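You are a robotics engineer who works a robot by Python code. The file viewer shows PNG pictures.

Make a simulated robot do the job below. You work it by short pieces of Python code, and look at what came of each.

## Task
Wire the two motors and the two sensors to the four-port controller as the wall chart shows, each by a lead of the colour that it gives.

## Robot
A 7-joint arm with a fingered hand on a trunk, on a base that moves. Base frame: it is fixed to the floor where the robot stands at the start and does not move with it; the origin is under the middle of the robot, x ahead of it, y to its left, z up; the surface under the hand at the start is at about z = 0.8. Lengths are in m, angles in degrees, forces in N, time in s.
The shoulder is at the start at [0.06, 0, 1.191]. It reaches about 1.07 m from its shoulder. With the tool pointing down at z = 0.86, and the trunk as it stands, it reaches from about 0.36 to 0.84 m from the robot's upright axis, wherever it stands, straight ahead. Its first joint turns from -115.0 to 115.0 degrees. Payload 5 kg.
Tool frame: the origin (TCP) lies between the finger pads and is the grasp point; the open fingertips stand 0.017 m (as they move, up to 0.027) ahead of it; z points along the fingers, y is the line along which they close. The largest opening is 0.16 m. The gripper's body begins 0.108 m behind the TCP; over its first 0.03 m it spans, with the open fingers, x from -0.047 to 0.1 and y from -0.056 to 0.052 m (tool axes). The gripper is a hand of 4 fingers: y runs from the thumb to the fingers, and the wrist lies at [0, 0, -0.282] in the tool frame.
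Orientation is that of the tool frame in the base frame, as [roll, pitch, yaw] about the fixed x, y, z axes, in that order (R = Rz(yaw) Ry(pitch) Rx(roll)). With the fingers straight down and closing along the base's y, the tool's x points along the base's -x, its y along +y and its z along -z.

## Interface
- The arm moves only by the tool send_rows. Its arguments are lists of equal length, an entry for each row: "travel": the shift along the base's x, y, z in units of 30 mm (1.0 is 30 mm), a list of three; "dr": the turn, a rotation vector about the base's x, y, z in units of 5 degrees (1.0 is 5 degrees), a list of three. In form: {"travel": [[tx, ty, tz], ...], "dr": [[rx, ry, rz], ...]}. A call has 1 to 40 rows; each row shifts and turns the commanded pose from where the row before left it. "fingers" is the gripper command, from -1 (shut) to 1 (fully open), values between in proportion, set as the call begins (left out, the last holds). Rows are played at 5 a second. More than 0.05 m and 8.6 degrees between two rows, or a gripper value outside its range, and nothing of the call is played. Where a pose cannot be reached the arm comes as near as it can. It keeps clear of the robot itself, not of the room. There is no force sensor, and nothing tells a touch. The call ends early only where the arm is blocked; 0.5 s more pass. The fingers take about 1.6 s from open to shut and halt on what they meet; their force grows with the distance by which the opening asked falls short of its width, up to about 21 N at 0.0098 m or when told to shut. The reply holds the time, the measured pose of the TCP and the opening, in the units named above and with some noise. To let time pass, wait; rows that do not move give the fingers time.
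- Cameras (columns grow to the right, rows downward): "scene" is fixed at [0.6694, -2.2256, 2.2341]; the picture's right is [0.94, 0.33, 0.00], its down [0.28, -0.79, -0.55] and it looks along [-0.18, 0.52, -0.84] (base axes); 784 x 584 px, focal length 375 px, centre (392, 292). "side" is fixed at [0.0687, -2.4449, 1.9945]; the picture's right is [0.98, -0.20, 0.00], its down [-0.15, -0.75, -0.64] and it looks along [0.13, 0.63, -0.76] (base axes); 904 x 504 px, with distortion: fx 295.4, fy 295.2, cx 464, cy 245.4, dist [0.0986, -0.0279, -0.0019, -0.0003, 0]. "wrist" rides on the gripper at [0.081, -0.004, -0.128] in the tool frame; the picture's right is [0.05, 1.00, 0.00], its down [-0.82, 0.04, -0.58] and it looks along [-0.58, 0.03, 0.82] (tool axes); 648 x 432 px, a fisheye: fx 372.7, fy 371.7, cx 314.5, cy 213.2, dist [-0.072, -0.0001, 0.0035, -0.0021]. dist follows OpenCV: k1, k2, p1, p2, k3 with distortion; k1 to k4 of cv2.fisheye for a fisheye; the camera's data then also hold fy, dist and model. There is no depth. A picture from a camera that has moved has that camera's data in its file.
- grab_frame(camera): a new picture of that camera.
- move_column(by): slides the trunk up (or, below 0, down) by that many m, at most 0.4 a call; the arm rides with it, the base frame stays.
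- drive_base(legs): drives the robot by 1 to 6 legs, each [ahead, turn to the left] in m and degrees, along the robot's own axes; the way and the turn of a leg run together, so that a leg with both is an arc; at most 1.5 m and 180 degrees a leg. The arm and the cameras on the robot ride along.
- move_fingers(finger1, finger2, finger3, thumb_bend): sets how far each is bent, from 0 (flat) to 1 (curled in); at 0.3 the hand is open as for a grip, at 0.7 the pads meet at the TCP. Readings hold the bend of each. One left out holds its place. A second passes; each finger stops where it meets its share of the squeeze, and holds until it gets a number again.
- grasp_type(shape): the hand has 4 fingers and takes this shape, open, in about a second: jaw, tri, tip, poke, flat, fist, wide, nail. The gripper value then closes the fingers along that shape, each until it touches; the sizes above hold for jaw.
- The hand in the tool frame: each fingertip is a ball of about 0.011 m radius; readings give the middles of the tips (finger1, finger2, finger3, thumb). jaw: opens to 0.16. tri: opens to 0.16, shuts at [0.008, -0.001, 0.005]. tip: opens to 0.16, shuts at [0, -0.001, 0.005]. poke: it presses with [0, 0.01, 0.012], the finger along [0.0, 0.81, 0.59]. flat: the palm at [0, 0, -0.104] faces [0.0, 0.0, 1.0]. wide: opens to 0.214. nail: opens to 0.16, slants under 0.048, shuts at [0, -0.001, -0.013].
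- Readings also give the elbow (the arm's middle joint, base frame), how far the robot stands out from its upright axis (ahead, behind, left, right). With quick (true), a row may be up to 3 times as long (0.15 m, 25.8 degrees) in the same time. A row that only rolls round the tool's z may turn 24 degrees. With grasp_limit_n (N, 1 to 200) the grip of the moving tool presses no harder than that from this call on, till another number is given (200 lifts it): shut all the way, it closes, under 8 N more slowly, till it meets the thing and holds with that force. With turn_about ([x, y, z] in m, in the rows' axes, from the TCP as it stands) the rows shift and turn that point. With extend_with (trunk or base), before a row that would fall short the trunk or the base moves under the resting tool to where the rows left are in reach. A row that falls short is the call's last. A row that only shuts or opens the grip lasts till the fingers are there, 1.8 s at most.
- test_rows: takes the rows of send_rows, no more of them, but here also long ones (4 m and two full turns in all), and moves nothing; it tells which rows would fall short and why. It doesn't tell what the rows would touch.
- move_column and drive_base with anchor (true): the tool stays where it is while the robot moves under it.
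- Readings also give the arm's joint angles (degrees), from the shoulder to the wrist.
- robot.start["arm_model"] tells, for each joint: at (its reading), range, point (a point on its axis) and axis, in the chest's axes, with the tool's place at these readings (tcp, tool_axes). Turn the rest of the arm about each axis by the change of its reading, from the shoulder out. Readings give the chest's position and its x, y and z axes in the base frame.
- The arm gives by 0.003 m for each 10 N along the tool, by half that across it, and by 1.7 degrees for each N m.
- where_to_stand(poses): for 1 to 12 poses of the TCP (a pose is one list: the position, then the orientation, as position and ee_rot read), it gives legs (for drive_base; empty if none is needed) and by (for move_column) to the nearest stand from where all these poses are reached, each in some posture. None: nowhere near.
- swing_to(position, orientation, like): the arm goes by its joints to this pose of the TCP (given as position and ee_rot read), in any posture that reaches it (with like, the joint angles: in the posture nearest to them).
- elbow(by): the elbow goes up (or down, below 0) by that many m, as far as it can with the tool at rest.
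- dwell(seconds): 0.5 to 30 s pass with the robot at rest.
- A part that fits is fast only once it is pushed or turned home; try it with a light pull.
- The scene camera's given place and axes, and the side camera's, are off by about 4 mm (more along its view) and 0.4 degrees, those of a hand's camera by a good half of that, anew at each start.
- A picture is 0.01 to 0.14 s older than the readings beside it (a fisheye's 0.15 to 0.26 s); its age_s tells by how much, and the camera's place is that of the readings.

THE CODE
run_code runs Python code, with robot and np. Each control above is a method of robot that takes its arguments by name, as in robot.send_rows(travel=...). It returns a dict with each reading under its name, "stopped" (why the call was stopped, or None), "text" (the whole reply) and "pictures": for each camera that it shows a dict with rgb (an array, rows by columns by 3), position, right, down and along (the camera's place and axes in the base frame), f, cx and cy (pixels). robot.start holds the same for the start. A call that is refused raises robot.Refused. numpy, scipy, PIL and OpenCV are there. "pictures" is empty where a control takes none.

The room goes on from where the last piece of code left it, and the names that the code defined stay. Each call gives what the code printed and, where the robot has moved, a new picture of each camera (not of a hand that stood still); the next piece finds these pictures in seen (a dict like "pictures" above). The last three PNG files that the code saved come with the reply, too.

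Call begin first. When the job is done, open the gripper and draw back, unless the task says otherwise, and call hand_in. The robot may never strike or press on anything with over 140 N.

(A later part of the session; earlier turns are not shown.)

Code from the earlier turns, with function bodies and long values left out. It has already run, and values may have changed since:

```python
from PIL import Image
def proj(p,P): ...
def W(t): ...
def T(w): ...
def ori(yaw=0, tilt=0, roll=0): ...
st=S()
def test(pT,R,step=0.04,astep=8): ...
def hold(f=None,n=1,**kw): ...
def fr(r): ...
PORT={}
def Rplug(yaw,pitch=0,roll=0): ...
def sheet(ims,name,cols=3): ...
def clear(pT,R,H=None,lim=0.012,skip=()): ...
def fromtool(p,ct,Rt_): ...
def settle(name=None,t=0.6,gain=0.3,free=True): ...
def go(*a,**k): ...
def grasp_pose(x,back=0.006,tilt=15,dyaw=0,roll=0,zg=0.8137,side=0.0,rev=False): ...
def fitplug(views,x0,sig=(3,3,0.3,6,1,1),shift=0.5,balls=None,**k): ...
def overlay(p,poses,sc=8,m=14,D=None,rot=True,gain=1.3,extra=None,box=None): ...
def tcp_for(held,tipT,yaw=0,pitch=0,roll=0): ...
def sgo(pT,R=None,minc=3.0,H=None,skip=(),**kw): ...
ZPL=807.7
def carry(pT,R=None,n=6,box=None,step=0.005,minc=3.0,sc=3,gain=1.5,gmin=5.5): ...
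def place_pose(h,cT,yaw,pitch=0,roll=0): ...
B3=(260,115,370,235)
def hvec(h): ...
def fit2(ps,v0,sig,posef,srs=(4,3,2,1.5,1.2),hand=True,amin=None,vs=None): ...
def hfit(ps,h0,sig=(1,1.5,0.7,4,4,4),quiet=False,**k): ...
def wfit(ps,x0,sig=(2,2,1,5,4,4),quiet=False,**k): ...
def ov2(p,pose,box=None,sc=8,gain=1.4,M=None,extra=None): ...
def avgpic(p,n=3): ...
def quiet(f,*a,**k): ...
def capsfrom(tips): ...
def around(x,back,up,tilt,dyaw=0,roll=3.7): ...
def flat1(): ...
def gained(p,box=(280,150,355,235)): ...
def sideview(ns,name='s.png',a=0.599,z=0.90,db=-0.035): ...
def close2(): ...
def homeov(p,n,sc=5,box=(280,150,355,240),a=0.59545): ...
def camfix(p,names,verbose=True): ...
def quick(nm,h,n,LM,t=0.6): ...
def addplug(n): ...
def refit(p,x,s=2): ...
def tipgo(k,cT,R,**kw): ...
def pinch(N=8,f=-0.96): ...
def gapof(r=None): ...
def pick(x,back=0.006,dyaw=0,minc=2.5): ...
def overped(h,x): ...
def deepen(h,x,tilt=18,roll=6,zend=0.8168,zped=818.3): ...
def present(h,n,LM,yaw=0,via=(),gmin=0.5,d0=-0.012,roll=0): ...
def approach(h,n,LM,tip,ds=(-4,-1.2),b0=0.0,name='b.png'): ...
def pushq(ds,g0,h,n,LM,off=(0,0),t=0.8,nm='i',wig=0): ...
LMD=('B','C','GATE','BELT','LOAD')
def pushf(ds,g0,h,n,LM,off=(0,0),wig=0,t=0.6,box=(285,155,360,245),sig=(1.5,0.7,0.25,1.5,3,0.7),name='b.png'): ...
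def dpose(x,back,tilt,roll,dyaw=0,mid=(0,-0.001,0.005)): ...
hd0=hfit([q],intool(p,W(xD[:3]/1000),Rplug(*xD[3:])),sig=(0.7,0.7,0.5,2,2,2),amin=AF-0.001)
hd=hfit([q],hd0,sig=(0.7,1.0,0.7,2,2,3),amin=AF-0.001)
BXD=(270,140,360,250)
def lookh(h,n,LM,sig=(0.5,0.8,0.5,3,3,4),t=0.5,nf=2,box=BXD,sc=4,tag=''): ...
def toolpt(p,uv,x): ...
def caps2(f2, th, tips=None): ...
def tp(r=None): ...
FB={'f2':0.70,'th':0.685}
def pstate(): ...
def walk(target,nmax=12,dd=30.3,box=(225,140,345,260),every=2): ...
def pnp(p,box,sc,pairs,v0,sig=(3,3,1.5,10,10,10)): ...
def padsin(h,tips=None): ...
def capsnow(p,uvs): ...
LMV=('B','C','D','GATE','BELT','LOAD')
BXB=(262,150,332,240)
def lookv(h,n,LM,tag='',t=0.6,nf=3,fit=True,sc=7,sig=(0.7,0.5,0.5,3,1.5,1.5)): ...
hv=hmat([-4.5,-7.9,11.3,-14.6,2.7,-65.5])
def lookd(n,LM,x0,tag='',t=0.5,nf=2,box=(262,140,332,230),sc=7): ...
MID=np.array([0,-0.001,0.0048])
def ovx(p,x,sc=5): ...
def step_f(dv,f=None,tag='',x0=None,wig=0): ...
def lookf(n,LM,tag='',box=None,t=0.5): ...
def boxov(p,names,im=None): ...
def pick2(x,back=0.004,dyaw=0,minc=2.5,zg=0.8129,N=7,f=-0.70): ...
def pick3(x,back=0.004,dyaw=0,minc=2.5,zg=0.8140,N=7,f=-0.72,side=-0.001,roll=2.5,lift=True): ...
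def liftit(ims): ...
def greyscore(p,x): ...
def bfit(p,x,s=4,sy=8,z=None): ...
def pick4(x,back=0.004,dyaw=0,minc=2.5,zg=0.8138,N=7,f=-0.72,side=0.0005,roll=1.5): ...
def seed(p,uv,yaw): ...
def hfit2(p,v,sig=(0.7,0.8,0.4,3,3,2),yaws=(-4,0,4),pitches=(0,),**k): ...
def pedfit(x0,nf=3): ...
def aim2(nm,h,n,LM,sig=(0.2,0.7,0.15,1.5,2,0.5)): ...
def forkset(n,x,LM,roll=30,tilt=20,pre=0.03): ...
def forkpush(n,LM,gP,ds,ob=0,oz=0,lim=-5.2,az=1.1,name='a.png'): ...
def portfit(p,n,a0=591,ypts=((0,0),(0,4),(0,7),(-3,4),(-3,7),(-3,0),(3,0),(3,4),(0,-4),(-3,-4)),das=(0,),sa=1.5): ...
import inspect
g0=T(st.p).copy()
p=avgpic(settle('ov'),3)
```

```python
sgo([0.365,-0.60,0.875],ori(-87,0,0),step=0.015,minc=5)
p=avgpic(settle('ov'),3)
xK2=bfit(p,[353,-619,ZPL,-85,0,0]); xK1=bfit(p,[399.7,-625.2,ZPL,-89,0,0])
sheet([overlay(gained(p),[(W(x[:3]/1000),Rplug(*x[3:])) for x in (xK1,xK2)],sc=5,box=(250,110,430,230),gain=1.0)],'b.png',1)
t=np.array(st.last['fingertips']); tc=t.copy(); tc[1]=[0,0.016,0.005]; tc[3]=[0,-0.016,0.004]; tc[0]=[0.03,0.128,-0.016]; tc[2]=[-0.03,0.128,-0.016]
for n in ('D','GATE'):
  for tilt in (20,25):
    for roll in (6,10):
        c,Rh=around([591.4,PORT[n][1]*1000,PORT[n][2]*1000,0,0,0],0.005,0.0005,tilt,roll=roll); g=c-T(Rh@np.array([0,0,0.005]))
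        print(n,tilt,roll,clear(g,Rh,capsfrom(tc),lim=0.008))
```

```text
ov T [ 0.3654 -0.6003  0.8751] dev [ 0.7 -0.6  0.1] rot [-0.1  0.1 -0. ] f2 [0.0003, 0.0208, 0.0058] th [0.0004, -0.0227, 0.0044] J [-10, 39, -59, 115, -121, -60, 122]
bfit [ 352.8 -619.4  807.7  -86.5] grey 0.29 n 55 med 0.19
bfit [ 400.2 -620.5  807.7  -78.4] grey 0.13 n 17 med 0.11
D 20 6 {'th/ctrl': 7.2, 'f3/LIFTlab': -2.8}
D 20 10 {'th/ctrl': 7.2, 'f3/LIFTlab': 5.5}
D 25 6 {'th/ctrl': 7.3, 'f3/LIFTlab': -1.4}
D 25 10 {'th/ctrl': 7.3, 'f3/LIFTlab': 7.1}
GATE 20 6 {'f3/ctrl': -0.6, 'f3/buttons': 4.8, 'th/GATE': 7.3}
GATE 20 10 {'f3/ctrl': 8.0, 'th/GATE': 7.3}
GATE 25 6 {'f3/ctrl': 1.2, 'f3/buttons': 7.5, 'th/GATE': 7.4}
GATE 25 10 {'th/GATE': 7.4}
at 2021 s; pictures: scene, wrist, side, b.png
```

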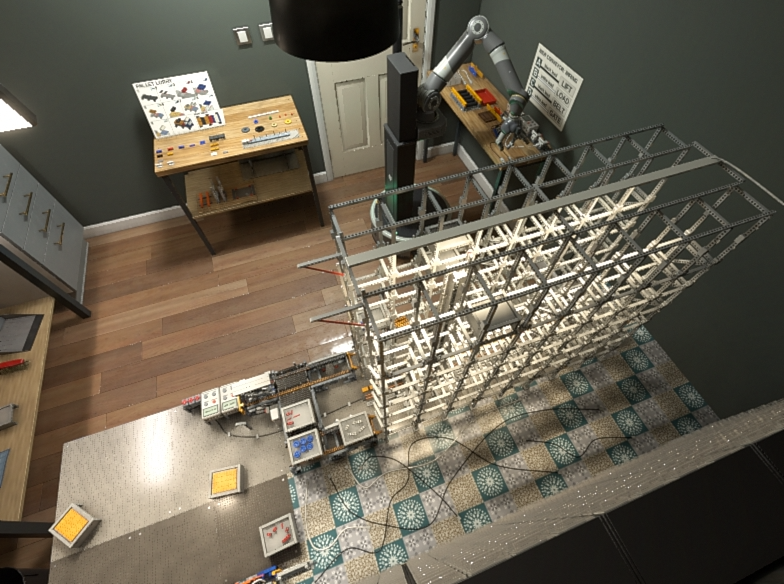

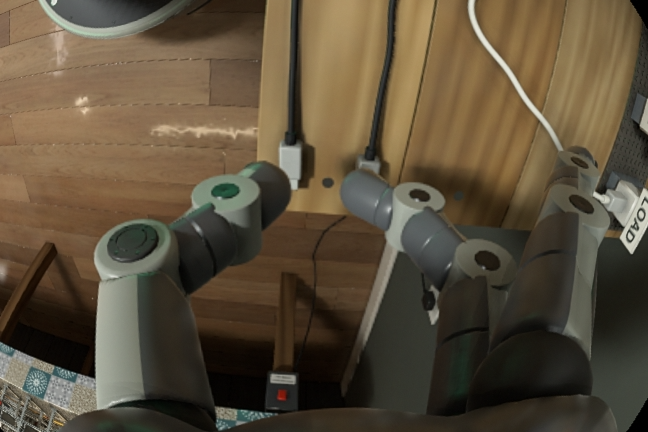

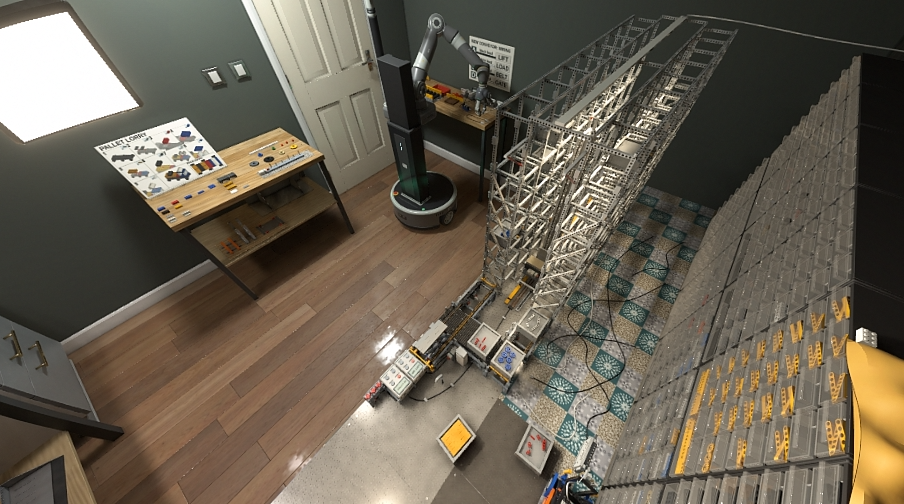

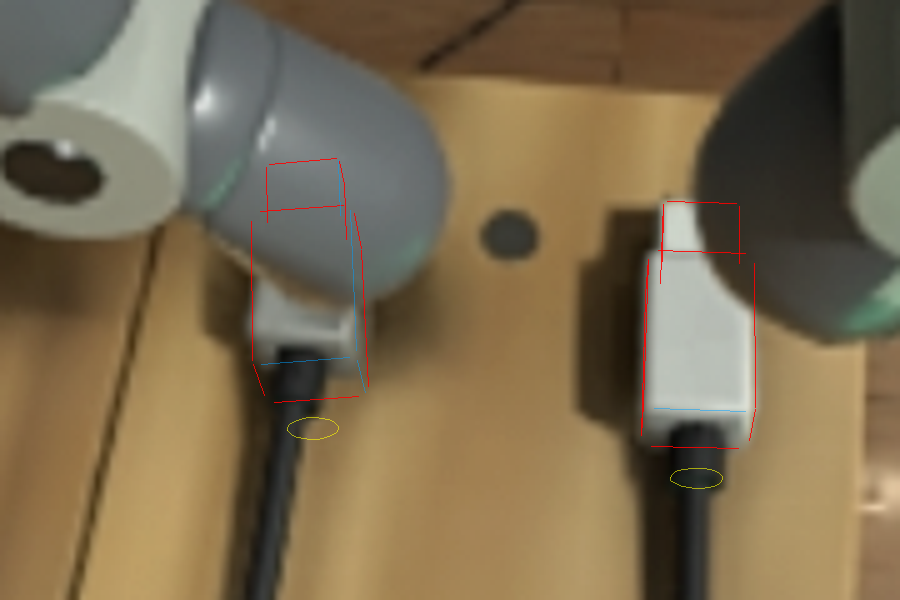

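```python
sgo([0.40,-0.60,0.87],ori(-87,0,0),step=0.015,minc=5)
p=avgpic(settle('ov1'),3); xK1=bfit(p,[400,-626,ZPL,-89,0,0])
sheet([overlay(gained(p),[(W(x[:3]/1000),Rplug(*x[3:])) for x in (xK1,)],sc=5,box=(260,120,380,230),gain=1.0)],'b.png',1)
sgo([0.353,-0.61,0.85],ori(-87,0,0),step=0.015,minc=5)
h=pick4(xK2,back=0.004)
print(None if h is None else np.round(hvec(h),1))
```

```text
ov1 T [ 0.4003 -0.6003  0.8703] dev [ 0.6 -0.6  0.6] rot [-0.1  0.1 -0. ] f2 [0.0003, 0.0208, 0.0058] th [0.0004, -0.0227, 0.0044] J [-9, 42, -57, 110, -119, -62, 125]
bfit [ 400.4 -624.2  807.7  -89.3] grey 0.40 n 67 med 0.18
bfit [ 352.8 -619.7  807.7  -86.2] grey 0.40 n 63 med 0.31
clear {'f2/table': 4.5, 'th/table': 4.4}
bfit [ 353.2 -619.1  807.7  -86.5] grey 0.44 n 63 med 0.29
clear {'f2/table': 0.5, 'th/table': 0.7}
dn T [ 0.3529 -0.615   0.8185] dev [ 0.1 -0.1 -0.5] rot [-0.2  0.1 -0. ] f2 [0.0003, 0.0208, 0.0058] th [0.0001, -0.0239, 0.0038] J [-2, 43, -52, 117, -115, -52, 110]
bfit [ 353.2 -619.6  807.7  -85.5] grey 0.45 n 66 med 0.25
before [-4.6 -0.3 10.8 -0.2  1.  -1.4]
w 0.0112 bend [0.15, 0.69, 0.12, 0.67] tips [[0.0297, 0.1072, -0.001], [-0.0001, 0.0128, 0.0048], [-0.0299, 0.1127, -0.0046], [-0.0004, -0.0187, 0.0034]] None
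w 0.119 bend [0.12, 0.69, 0.08, 0.67] tips [[0.0302, 0.1113, -0.0037], [-0.0001, 0.0128, 0.0048], [-0.0289, 0.1172, -0.0073], [-0.0004, -0.0187, 0.0034]] None
gap 7.5
clear {'f2/table': 4.1, 'th/table': 2.9}
gaps [np.float64(8.4)] [0.     0.0142 0.006 ] [-0.0008 -0.0182  0.0044]
hand xyz,pitch,yaw,roll [-5.13 -1.09 11.03  0.65  0.33  0.18] sd [0.25 0.05 0.36 0.57 0.22 1.03] n 39 med 0.15
[-5.1 -1.1 11.   0.6  0.3  0.2]
at 2041 s; pictures: scene, wrist, side, b.png, a.png
```

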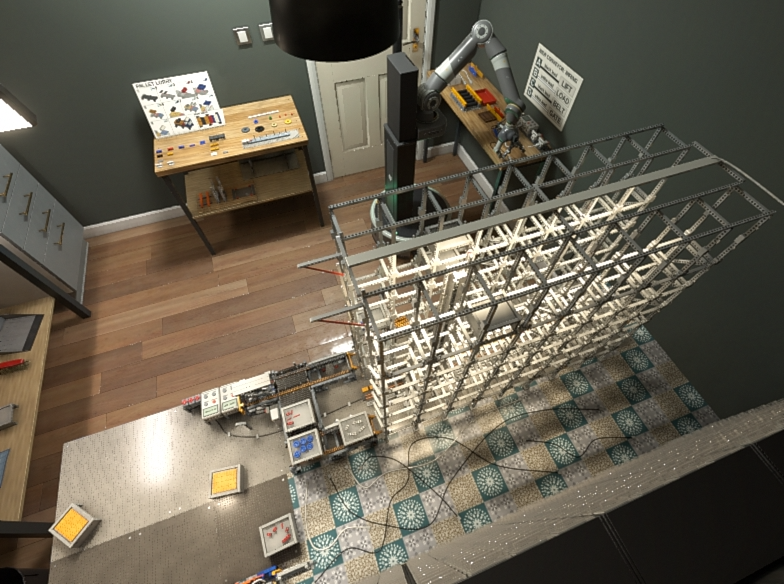

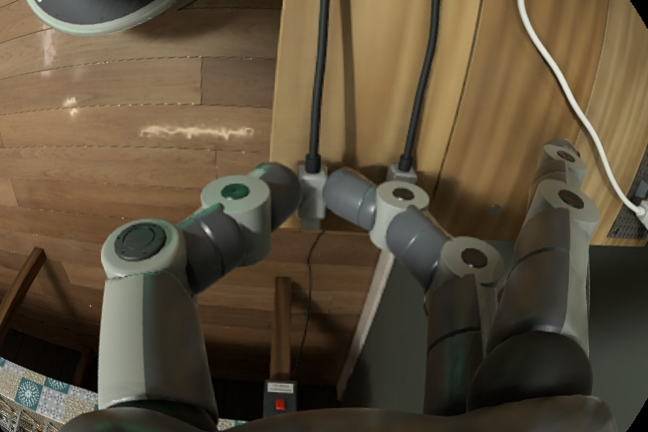

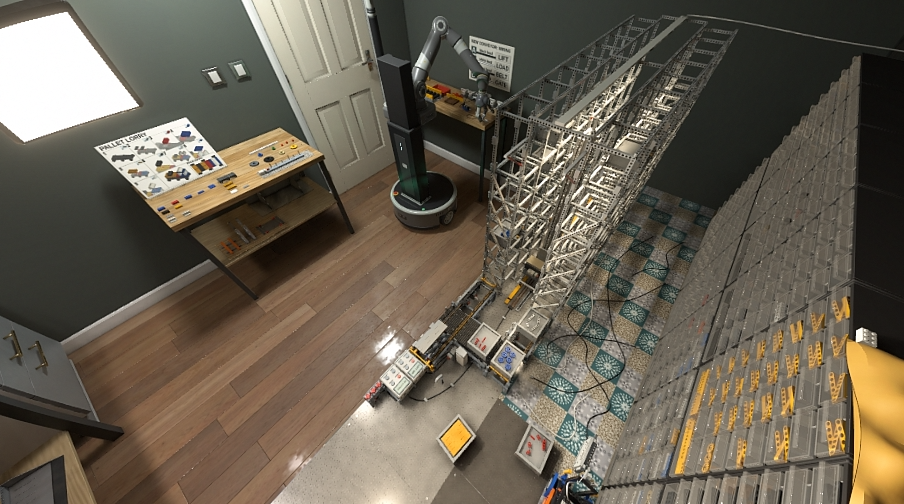

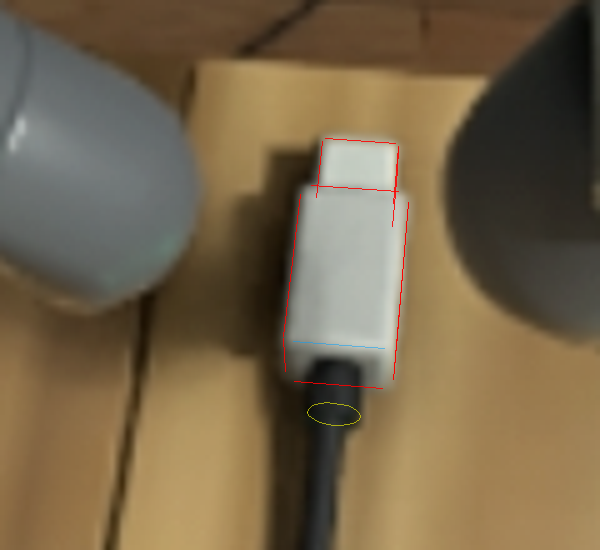

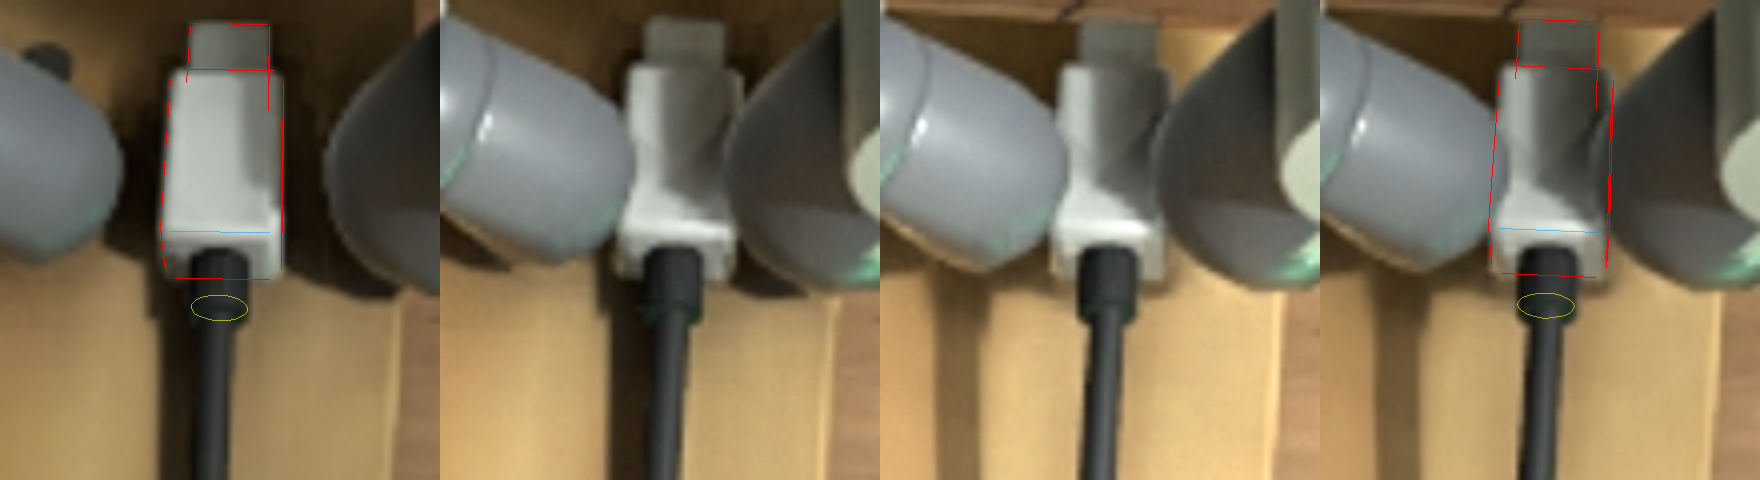

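```python
h,xp=overped(h,xK1); print(np.round(hvec(h),1),np.round(xp,1))
```

```text
gaps [np.float64(8.4)] [0.     0.0142 0.006 ] [-0.0008 -0.0182  0.0044]
gaps [np.float64(8.4), np.float64(8.4), np.float64(8.4)] [0.     0.0142 0.006 ] [-0.0008 -0.0182  0.0044]
hand xyz,pitch,yaw,roll [-5.31 -1.19 10.93  2.16  0.84 -0.5 ] sd [0.19 0.04 0.27 0.58 0.21 0.89] n 37 med 0.13
fit [ 401.9  -624.83  807.7   -90.35   -0.      0.  ] sd [0.07 0.17 0.05 0.35 0.05 0.05] n 24 med 0.5
[-5.3 -1.2 10.9  2.2  0.8 -0.5] [ 401.9 -624.8  807.7  -90.3   -0.     0. ]
at 2045 s; pictures: scene, wrist, side, b.png
```

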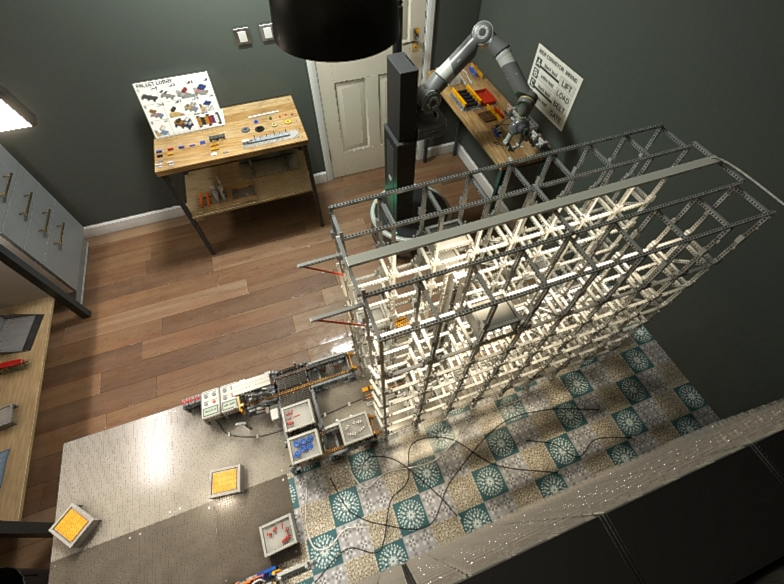

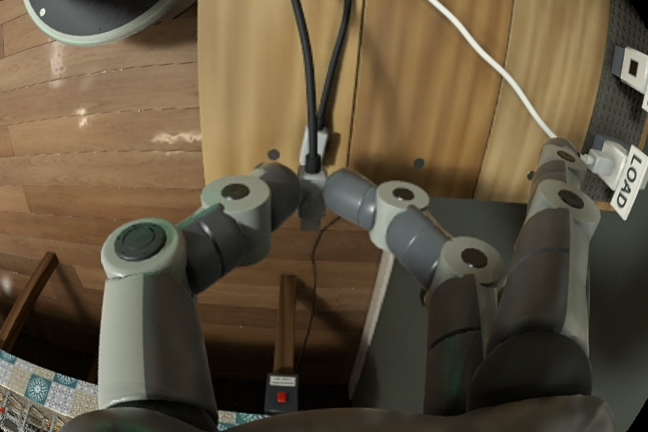

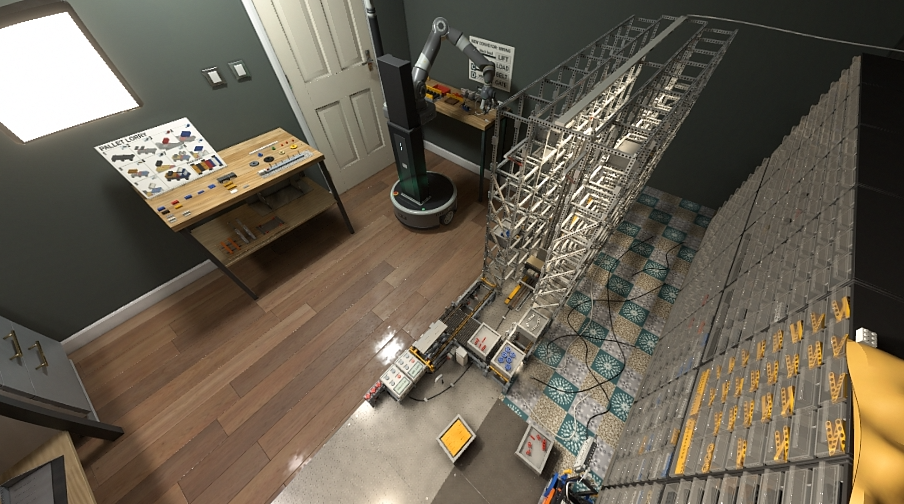

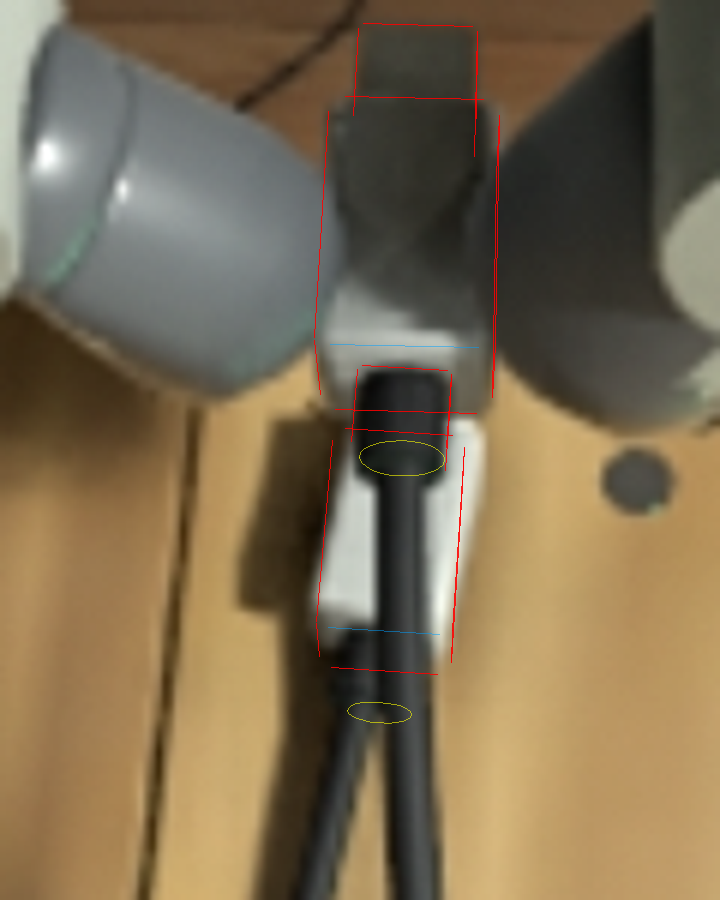

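```python
p=avgpic(quiet(settle,'g2',gain=0),3); q=gained(p)
best=None
for da in (-1,0,1):
  for db in (-1.5,0,1.5):
    for yw in (-95,-99):
        x=wfit([q],[401.3+da,-626.3+db,ZPL,yw,0,0],sig=(1,1,0.05,3,0.05,0.05),srs=(2,1.5,1.2),quiet=True); s=fit2.n/(fit2.med+0.15)
        if best is None or s>best[0]: best=(s,x,fit2.n,fit2.med)
print(np.round(best[1],1),best[2:]); xp=best[1]
sheet([overlay(q,[(W(xp[:3]/1000),Rplug(*xp[3:]))],sc=8,box=(280,105,350,185),gain=1.0)],'b.png',1)
```

```text
[ 401.1 -628.9  807.7  -97.9    0.     0. ] (41, 0.16058532121433647)
at 2046 s; pictures: scene, wrist, side, b.png
```

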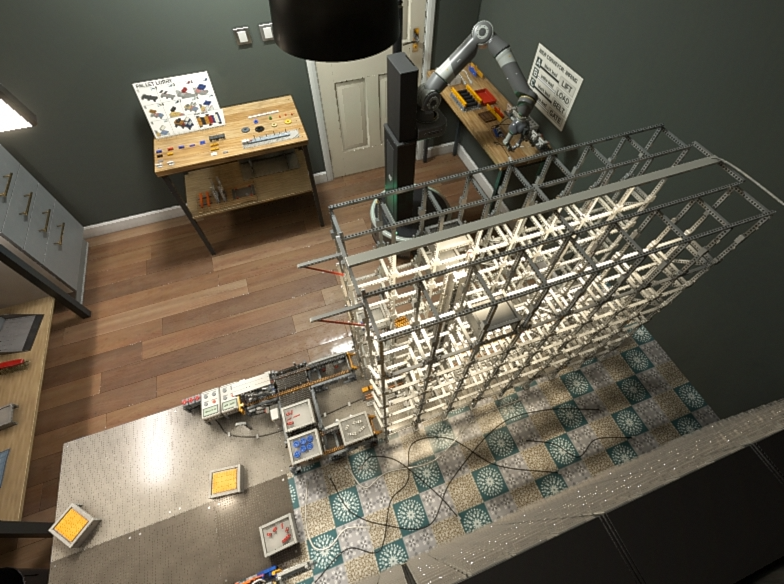

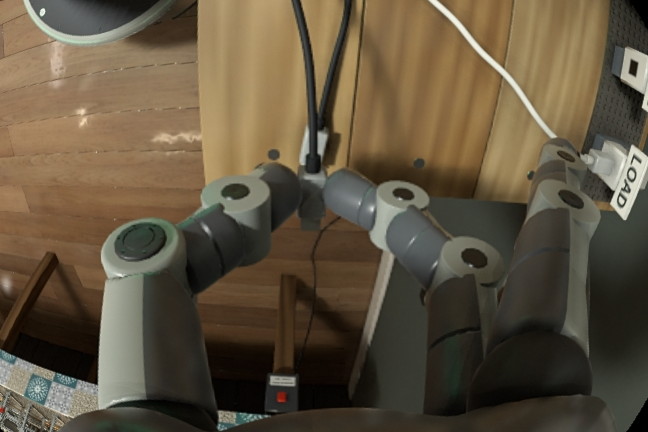

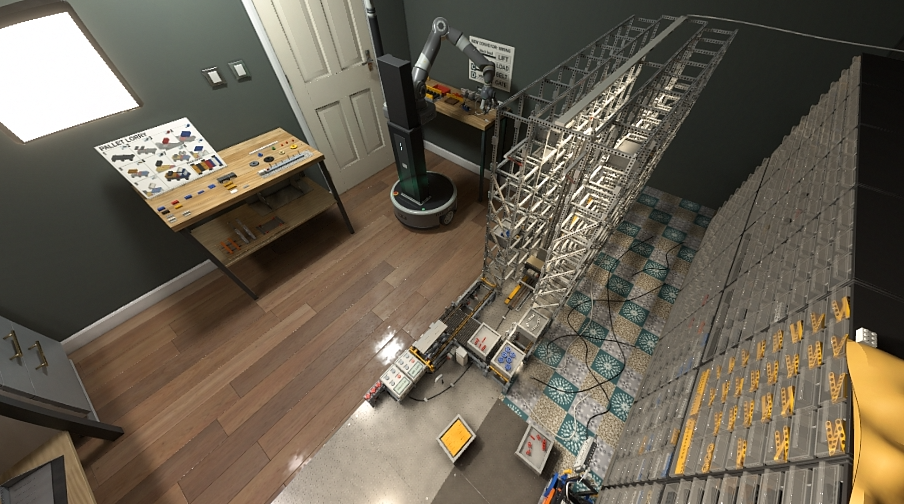

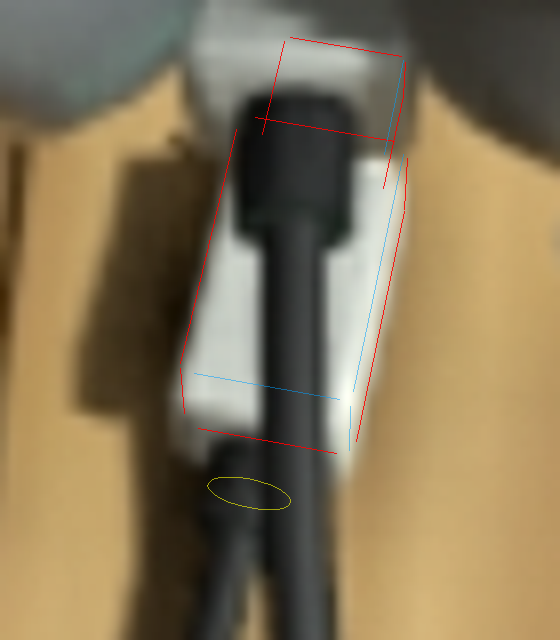

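```python
xp=np.array([401.5,-626.1,ZPL,-96,0,0])
def pedplace(h,xp,zc=0.8188,fwd=0.001):
    c=T(W(np.r_[xp[:2]/1000,zc])+Rplug(xp[3])@np.array([fwd,0,0])); g,R=place_pose(h,c,xp[3])
    carry(g+[0,0,0.006],R,n=2,box=B3,minc=-2)
    p=avgpic(quiet(settle,'g3'),2); h=hfit([gained(p)],h,sig=(0.5,1.5,0.3,3,4,1.5),quiet=True); g,R=place_pose(h,c,xp[3])
    go(g+[0,0,0.001],R,step=0.001); go(g+[0,0,-0.0012],R,step=0.001)
    x,hh=pedfit(np.r_[c*1000,xp[3],0,0]); ims=[pedfit.im]
    return x,hh,ims
x,hh,ims=pedplace(h,xp)
hold(-0.79,3,grasp_limit_n=200)
x,hh=pedfit(x); sheet(ims+[pedfit.im,pedfit.raw],'a.png',3)
```

```text
gaps [np.float64(8.4), np.float64(8.4)] [0.     0.0142 0.006 ] [-0.0008 -0.0182  0.0044]
[ 401.3 -626.3  818.7  -95.6   -2.2   -0.8] [-4.7 -1.2 10.3 -0.9  0.7 -1.1] [-4.6 15.4  4.6] [ -4.2 -17.1   5.5] f2 [14.2  6. ] th [-18.2   4.4] dist 32.4 ang 2.8 bend [0.12, 0.69, 0.07, 0.67]
[ 401.2 -627.9  818.6  -97.1   -2.8   -0.3] [-6.3 -1.2 10.  -1.4 -0.8 -0.5] [-6.4 20.8  4.4] [ -6.8 -19.8   4.7] f2 [19.7  5.7] th [-20.9   5. ] dist 40.6 ang 1.0 bend [0.02, 0.66, 0.02, 0.65]
at 2054 s; pictures: scene, wrist, side, a.png
```

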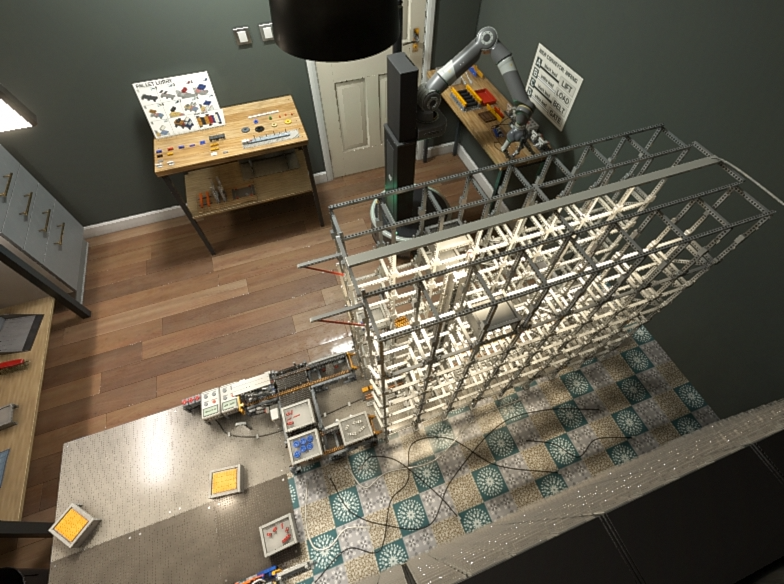

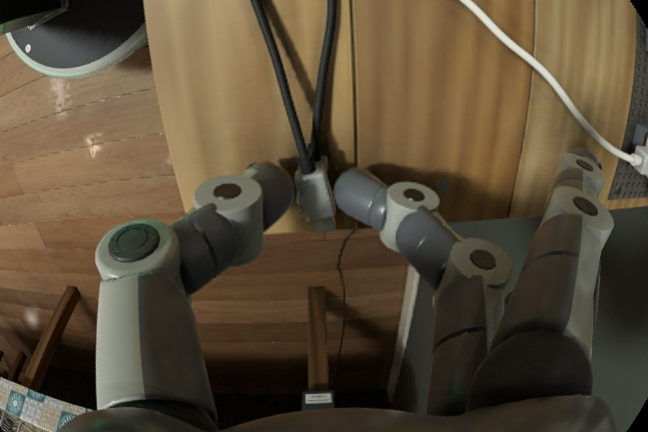

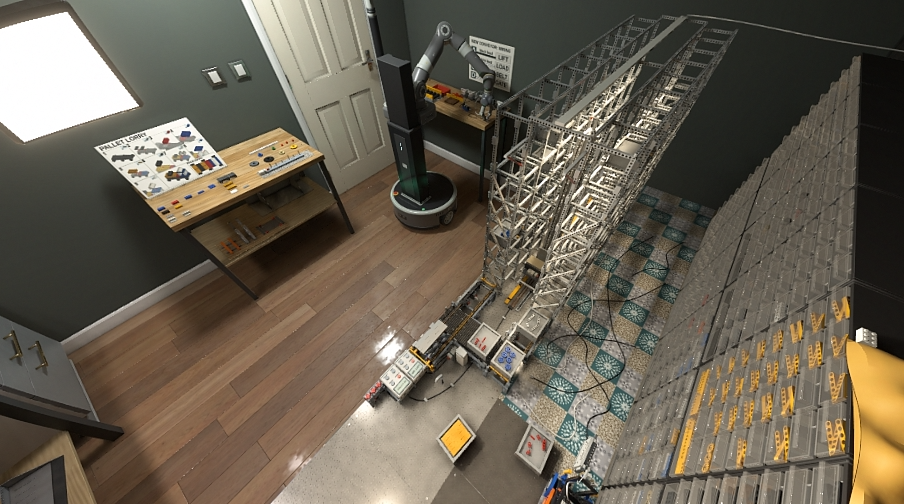

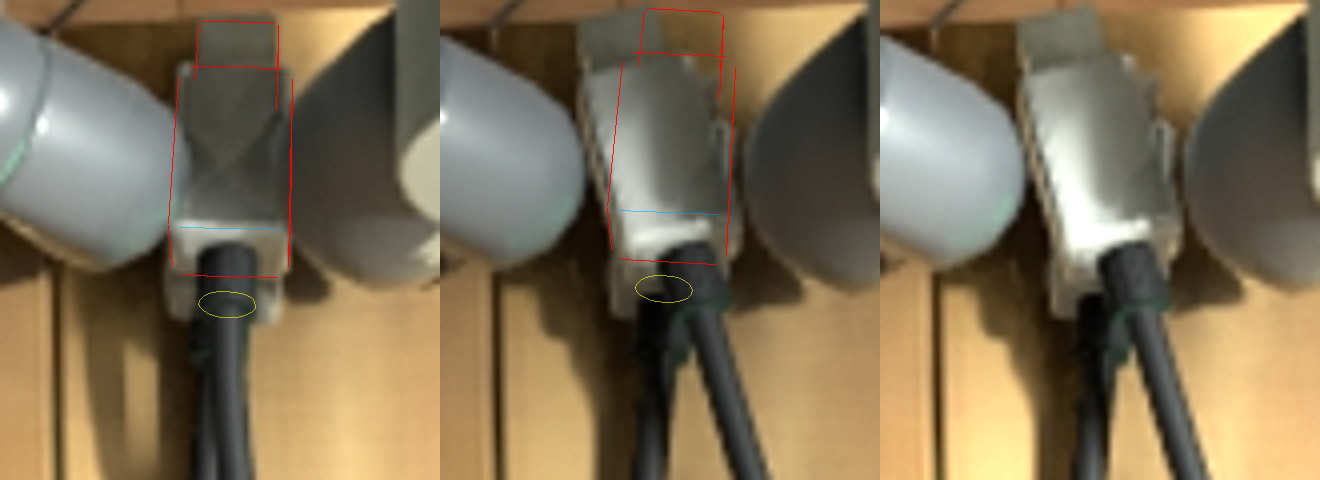

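```python
x,hh=pedfit([402,-626.5,818.6,-81,0,0]); ims=[pedfit.im]
def pedaround(x,back=0.005,tilt=22,roll=8,dyaw=0,zc=0.8186,step=0.0015):
    Rh=ori(x[3]+dyaw,tilt,roll); c=T(W(np.r_[np.array(x[:2])/1000,zc])+Rplug(x[3])@np.array([-back,0.0,0]))
    t=np.array(st.last['fingertips']); mid=np.array([0,(t[1,1]-0.011+t[3,1]+0.012)/2,0.005])
    sgo(c-T(Rh@mid),Rh,step=step,astep=3,minc=0.5)
pedaround(x,dyaw=-3,tilt=11,roll=5,zc=0.821)
x,hh=pedfit(x); ims.append(pedfit.im)
pedaround(x,dyaw=-2)
x,hh=pedfit(x); sheet(ims+[pedfit.im,pedfit.raw],'a.png',4)
```

```text
[ 402.9 -631.3  818.6  -79.4    0.2   -4.6] [-9.5  0.9  9.9  1.6 16.9 -4.9] [-3.2 20.2  6.2] [-15.9 -18.3   3.7] f2 [19.7  5.7] th [-20.9   5. ] dist 40.6 ang 1.0 bend [0.01, 0.66, 0.02, 0.65]
clear {'th/table': 4.2}
[ 402.5 -627.8  818.7  -79.5    1.4    1.8] [-1.6  1.   8.  -9.4  3.3 -3.2] [-0.6 18.6  3.1] [ -3.9 -21.8   1.4] f2 [19.7  5.7] th [-20.9   5. ] dist 40.6 ang 1.0 bend [0.01, 0.66, 0.02, 0.65]
clear {'th/table': 0.7, 'f2/table': 7.7}
[ 402.2 -629.2  818.5  -77.5    2.1    1.2] [ -5.4   0.3   7.7 -20.3   4.5  -6.7] [-3.9 19.6  2.4] [ -8.2 -20.5  -1.9] f2 [19.7  5.7] th [-20.9   5. ] dist 40.6 ang 1.0 bend [0.01, 0.66, 0.02, 0.66]
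at 2059 s; pictures: scene, wrist, side, a.png
```

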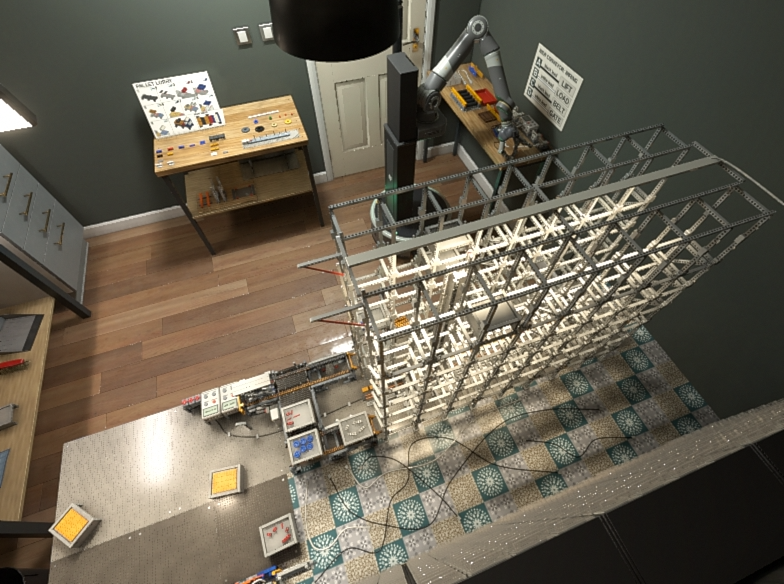

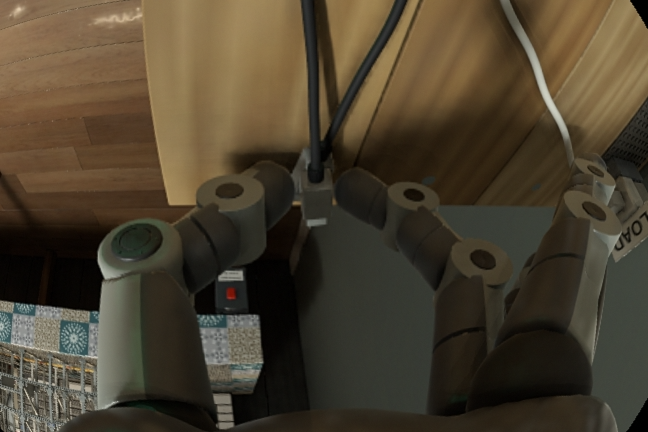

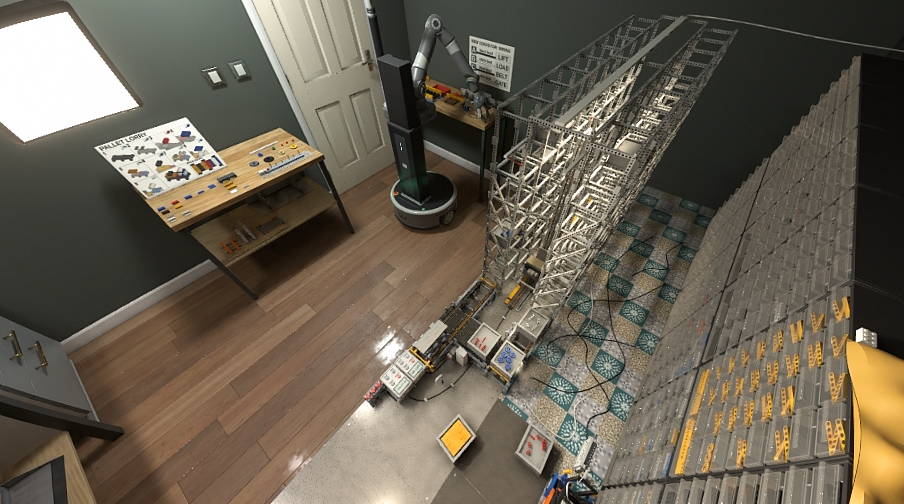

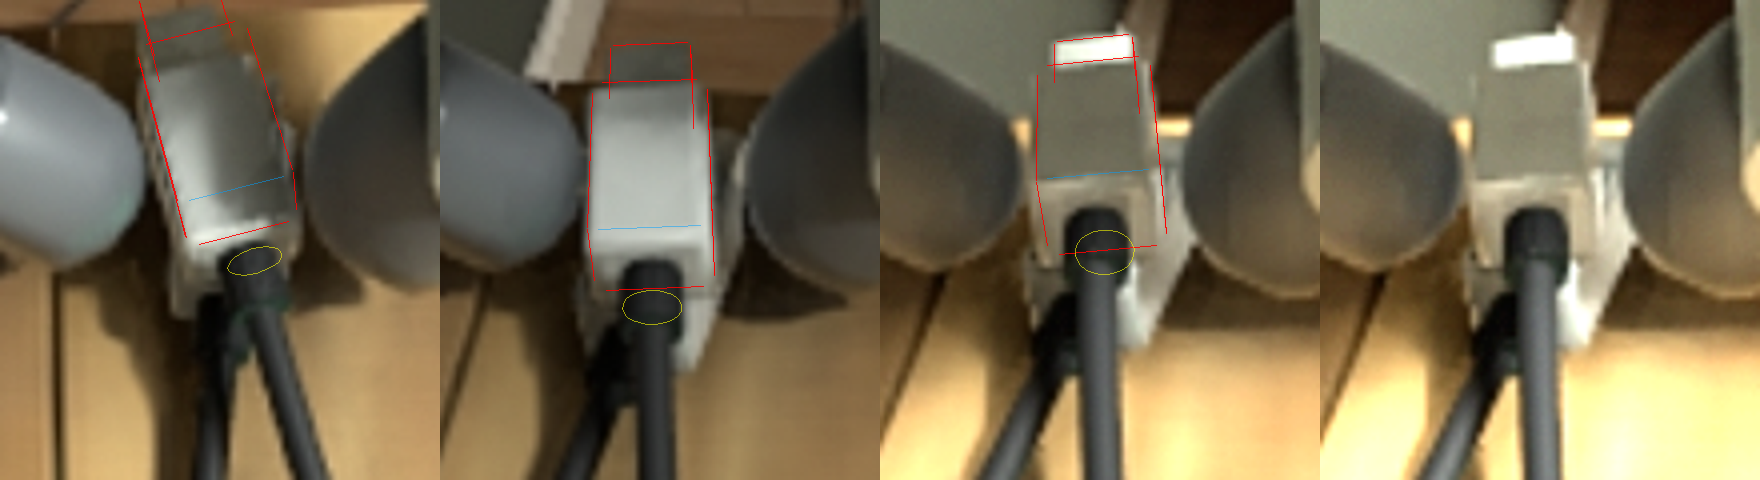

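```python
pedaround([402.3,-628.4,818.6,-78.5],back=0.005,dyaw=-1,zc=0.8191)
pinch(7); print('gap',gapof())
x,hh=pedfit(x); ims=[pedfit.im]
ims+=carry(T(st.p)+[0,0,0.004],n=1,box=B3,sc=4,minc=-3,step=0.001,gmin=3)
ims+=carry(T(st.p)+[0,0,0.025],n=1,box=B3,sc=4,minc=-3,gmin=3)
p=avgpic(quiet(settle,'g8'),3); h=hfit2(p,hvec(hh),pitches=(-4,0,4))
sheet(ims+[ov2(gained(p),fromtool(p,*h),box=B3,sc=4,gain=1.0)],'a.png',4)
```

```text
clear {'f2/table': 7.7, 'th/table': 0.7}
w 0.01 bend [0.12, 0.68, 0.15, 0.68] tips [[0.0298, 0.1125, -0.0043], [0.0002, 0.0145, 0.0054], [-0.0303, 0.1059, -0.0001], [-0.0007, -0.017, 0.0036]] None
w 0.1245 bend [0.06, 0.68, 0.13, 0.68] tips [[0.0298, 0.1181, -0.0093], [0.0002, 0.0145, 0.0054], [-0.0297, 0.1111, -0.0031], [-0.0007, -0.017, 0.0036]] None
gap 7.5
[ 402.2 -629.6  818.7  -76.4    2.1    0.9] [ -5.7  -0.7   7.3 -20.3   3.8  -6.9] [-5.2 15.5  1.6] [ -7.1 -16.   -0.2] f2 [14.5  5.4] th [-17.    3.6] dist 31.6 ang 3.3 bend [0.07, 0.68, 0.13, 0.68]
clear {'f2/table': 7.8, 'th/table': 3.0}
gaps [np.float64(7.5)] [0.0002 0.0145 0.0054] [-0.0007 -0.017   0.0036]
clear {'th/table': 7.0}
gaps [np.float64(7.5)] [0.0002 0.0145 0.0054] [-0.0007 -0.017   0.0036]
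h [ -5.    0.1   7.5 -16.8   0.1  -6.8] n 29 med 0.18 pads [-5.6 14.2  2.2] [ -5.3 -17.3   0.4]
at 2071 s; pictures: scene, wrist, side, a.png
```

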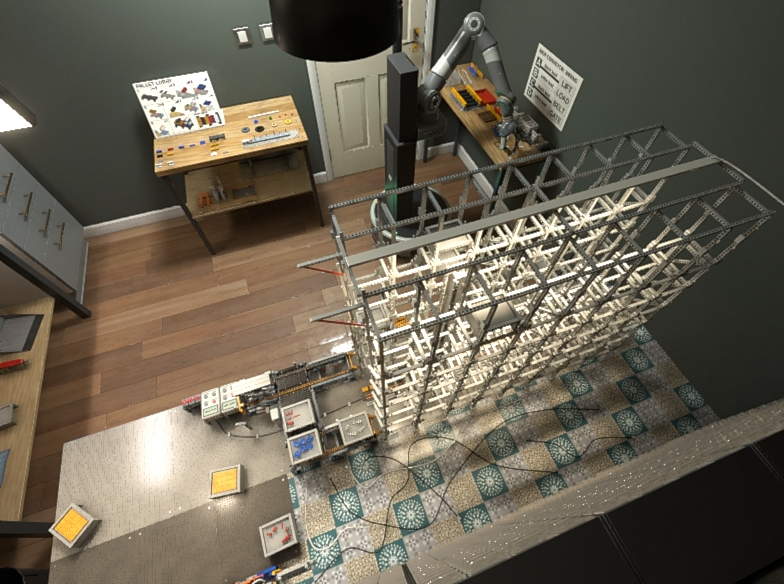

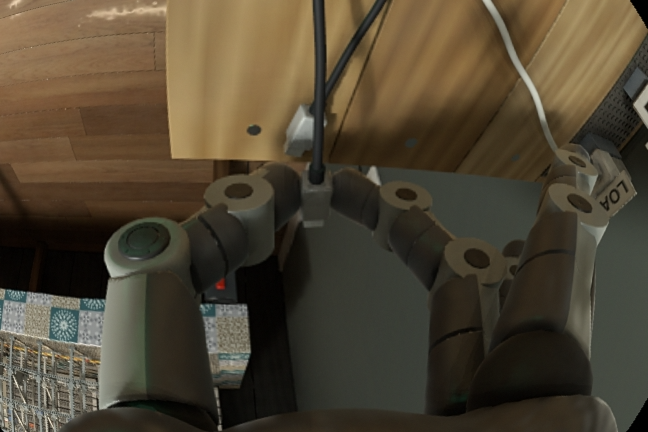

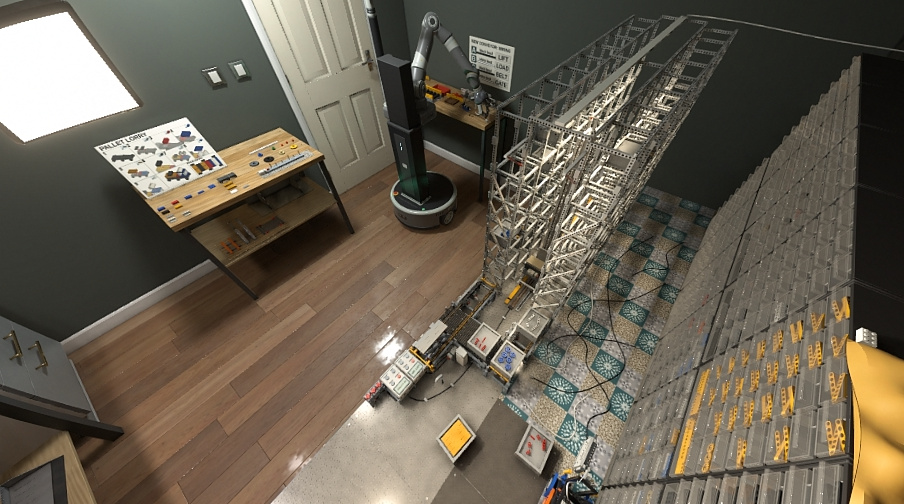

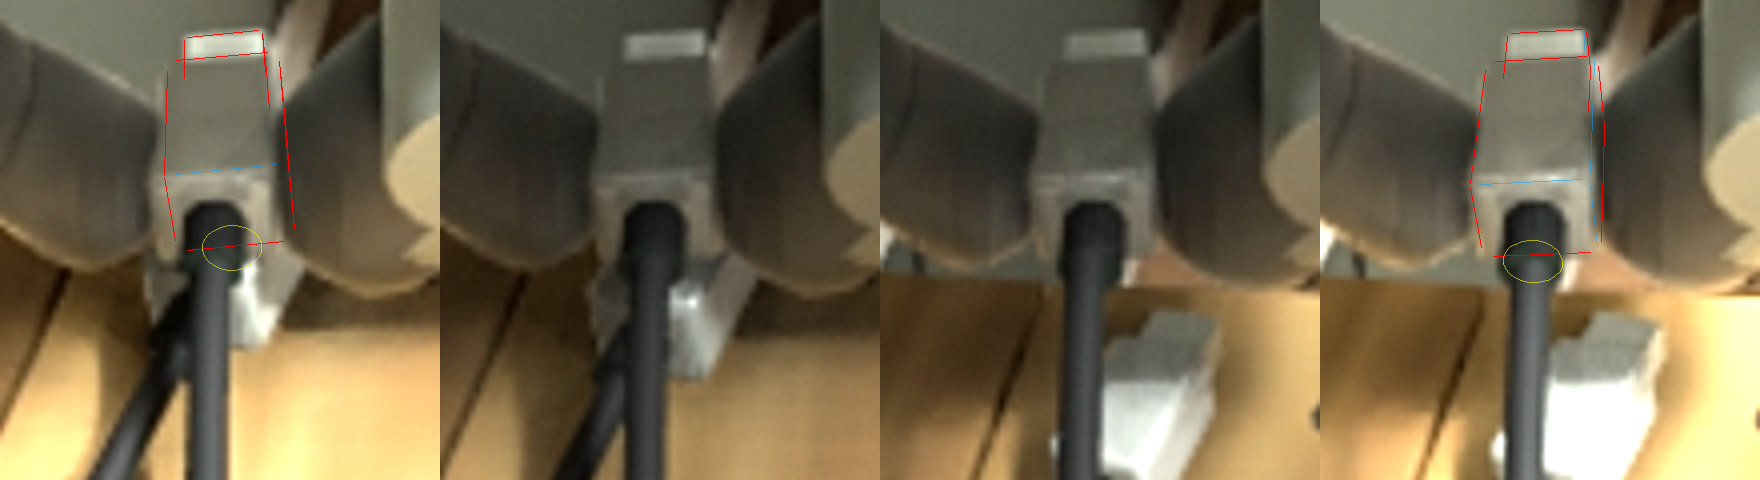

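```python
def flatn(n=8):
    for k in range(n):
        b=st.last['bend']
        if b[2]<0.015 and b[0]<0.05: break
        st.last=robot.move_fingers(finger1=0,finger3=0)
    fr(st.last)
flatn()
for rl in (0,3,5):
    g,R=tcp_for(h,PORT['D']+[0.004,0,0],roll=rl); print(rl,clear(g,R,capsfrom(st.last['fingertips']),lim=0.008),test(g,R)[:80])
```

```text
w 0.1331 bend [0.0, 0.68, 0.13, 0.68] tips [[0.0289, 0.1273, -0.0169], [0.0002, 0.0145, 0.0054], [-0.0297, 0.1111, -0.0031], [-0.0007, -0.017, 0.0036]] None
0 {'f3/ctrl': -9.6, 'th/ctrl': 7.9} every row is in reach
fingertips at the last pose, as now bent (base frame): [[0
3 {'f3/ctrl': -7.4, 'th/ctrl': 7.9} every row is in reach
fingertips at the last pose, as now bent (base frame): [[0
5 {'f3/ctrl': -4.8, 'th/ctrl': 7.9} every row is in reach
fingertips at the last pose, as now bent (base frame): [[0
at 2078 s; pictures: scene, wrist, side
```

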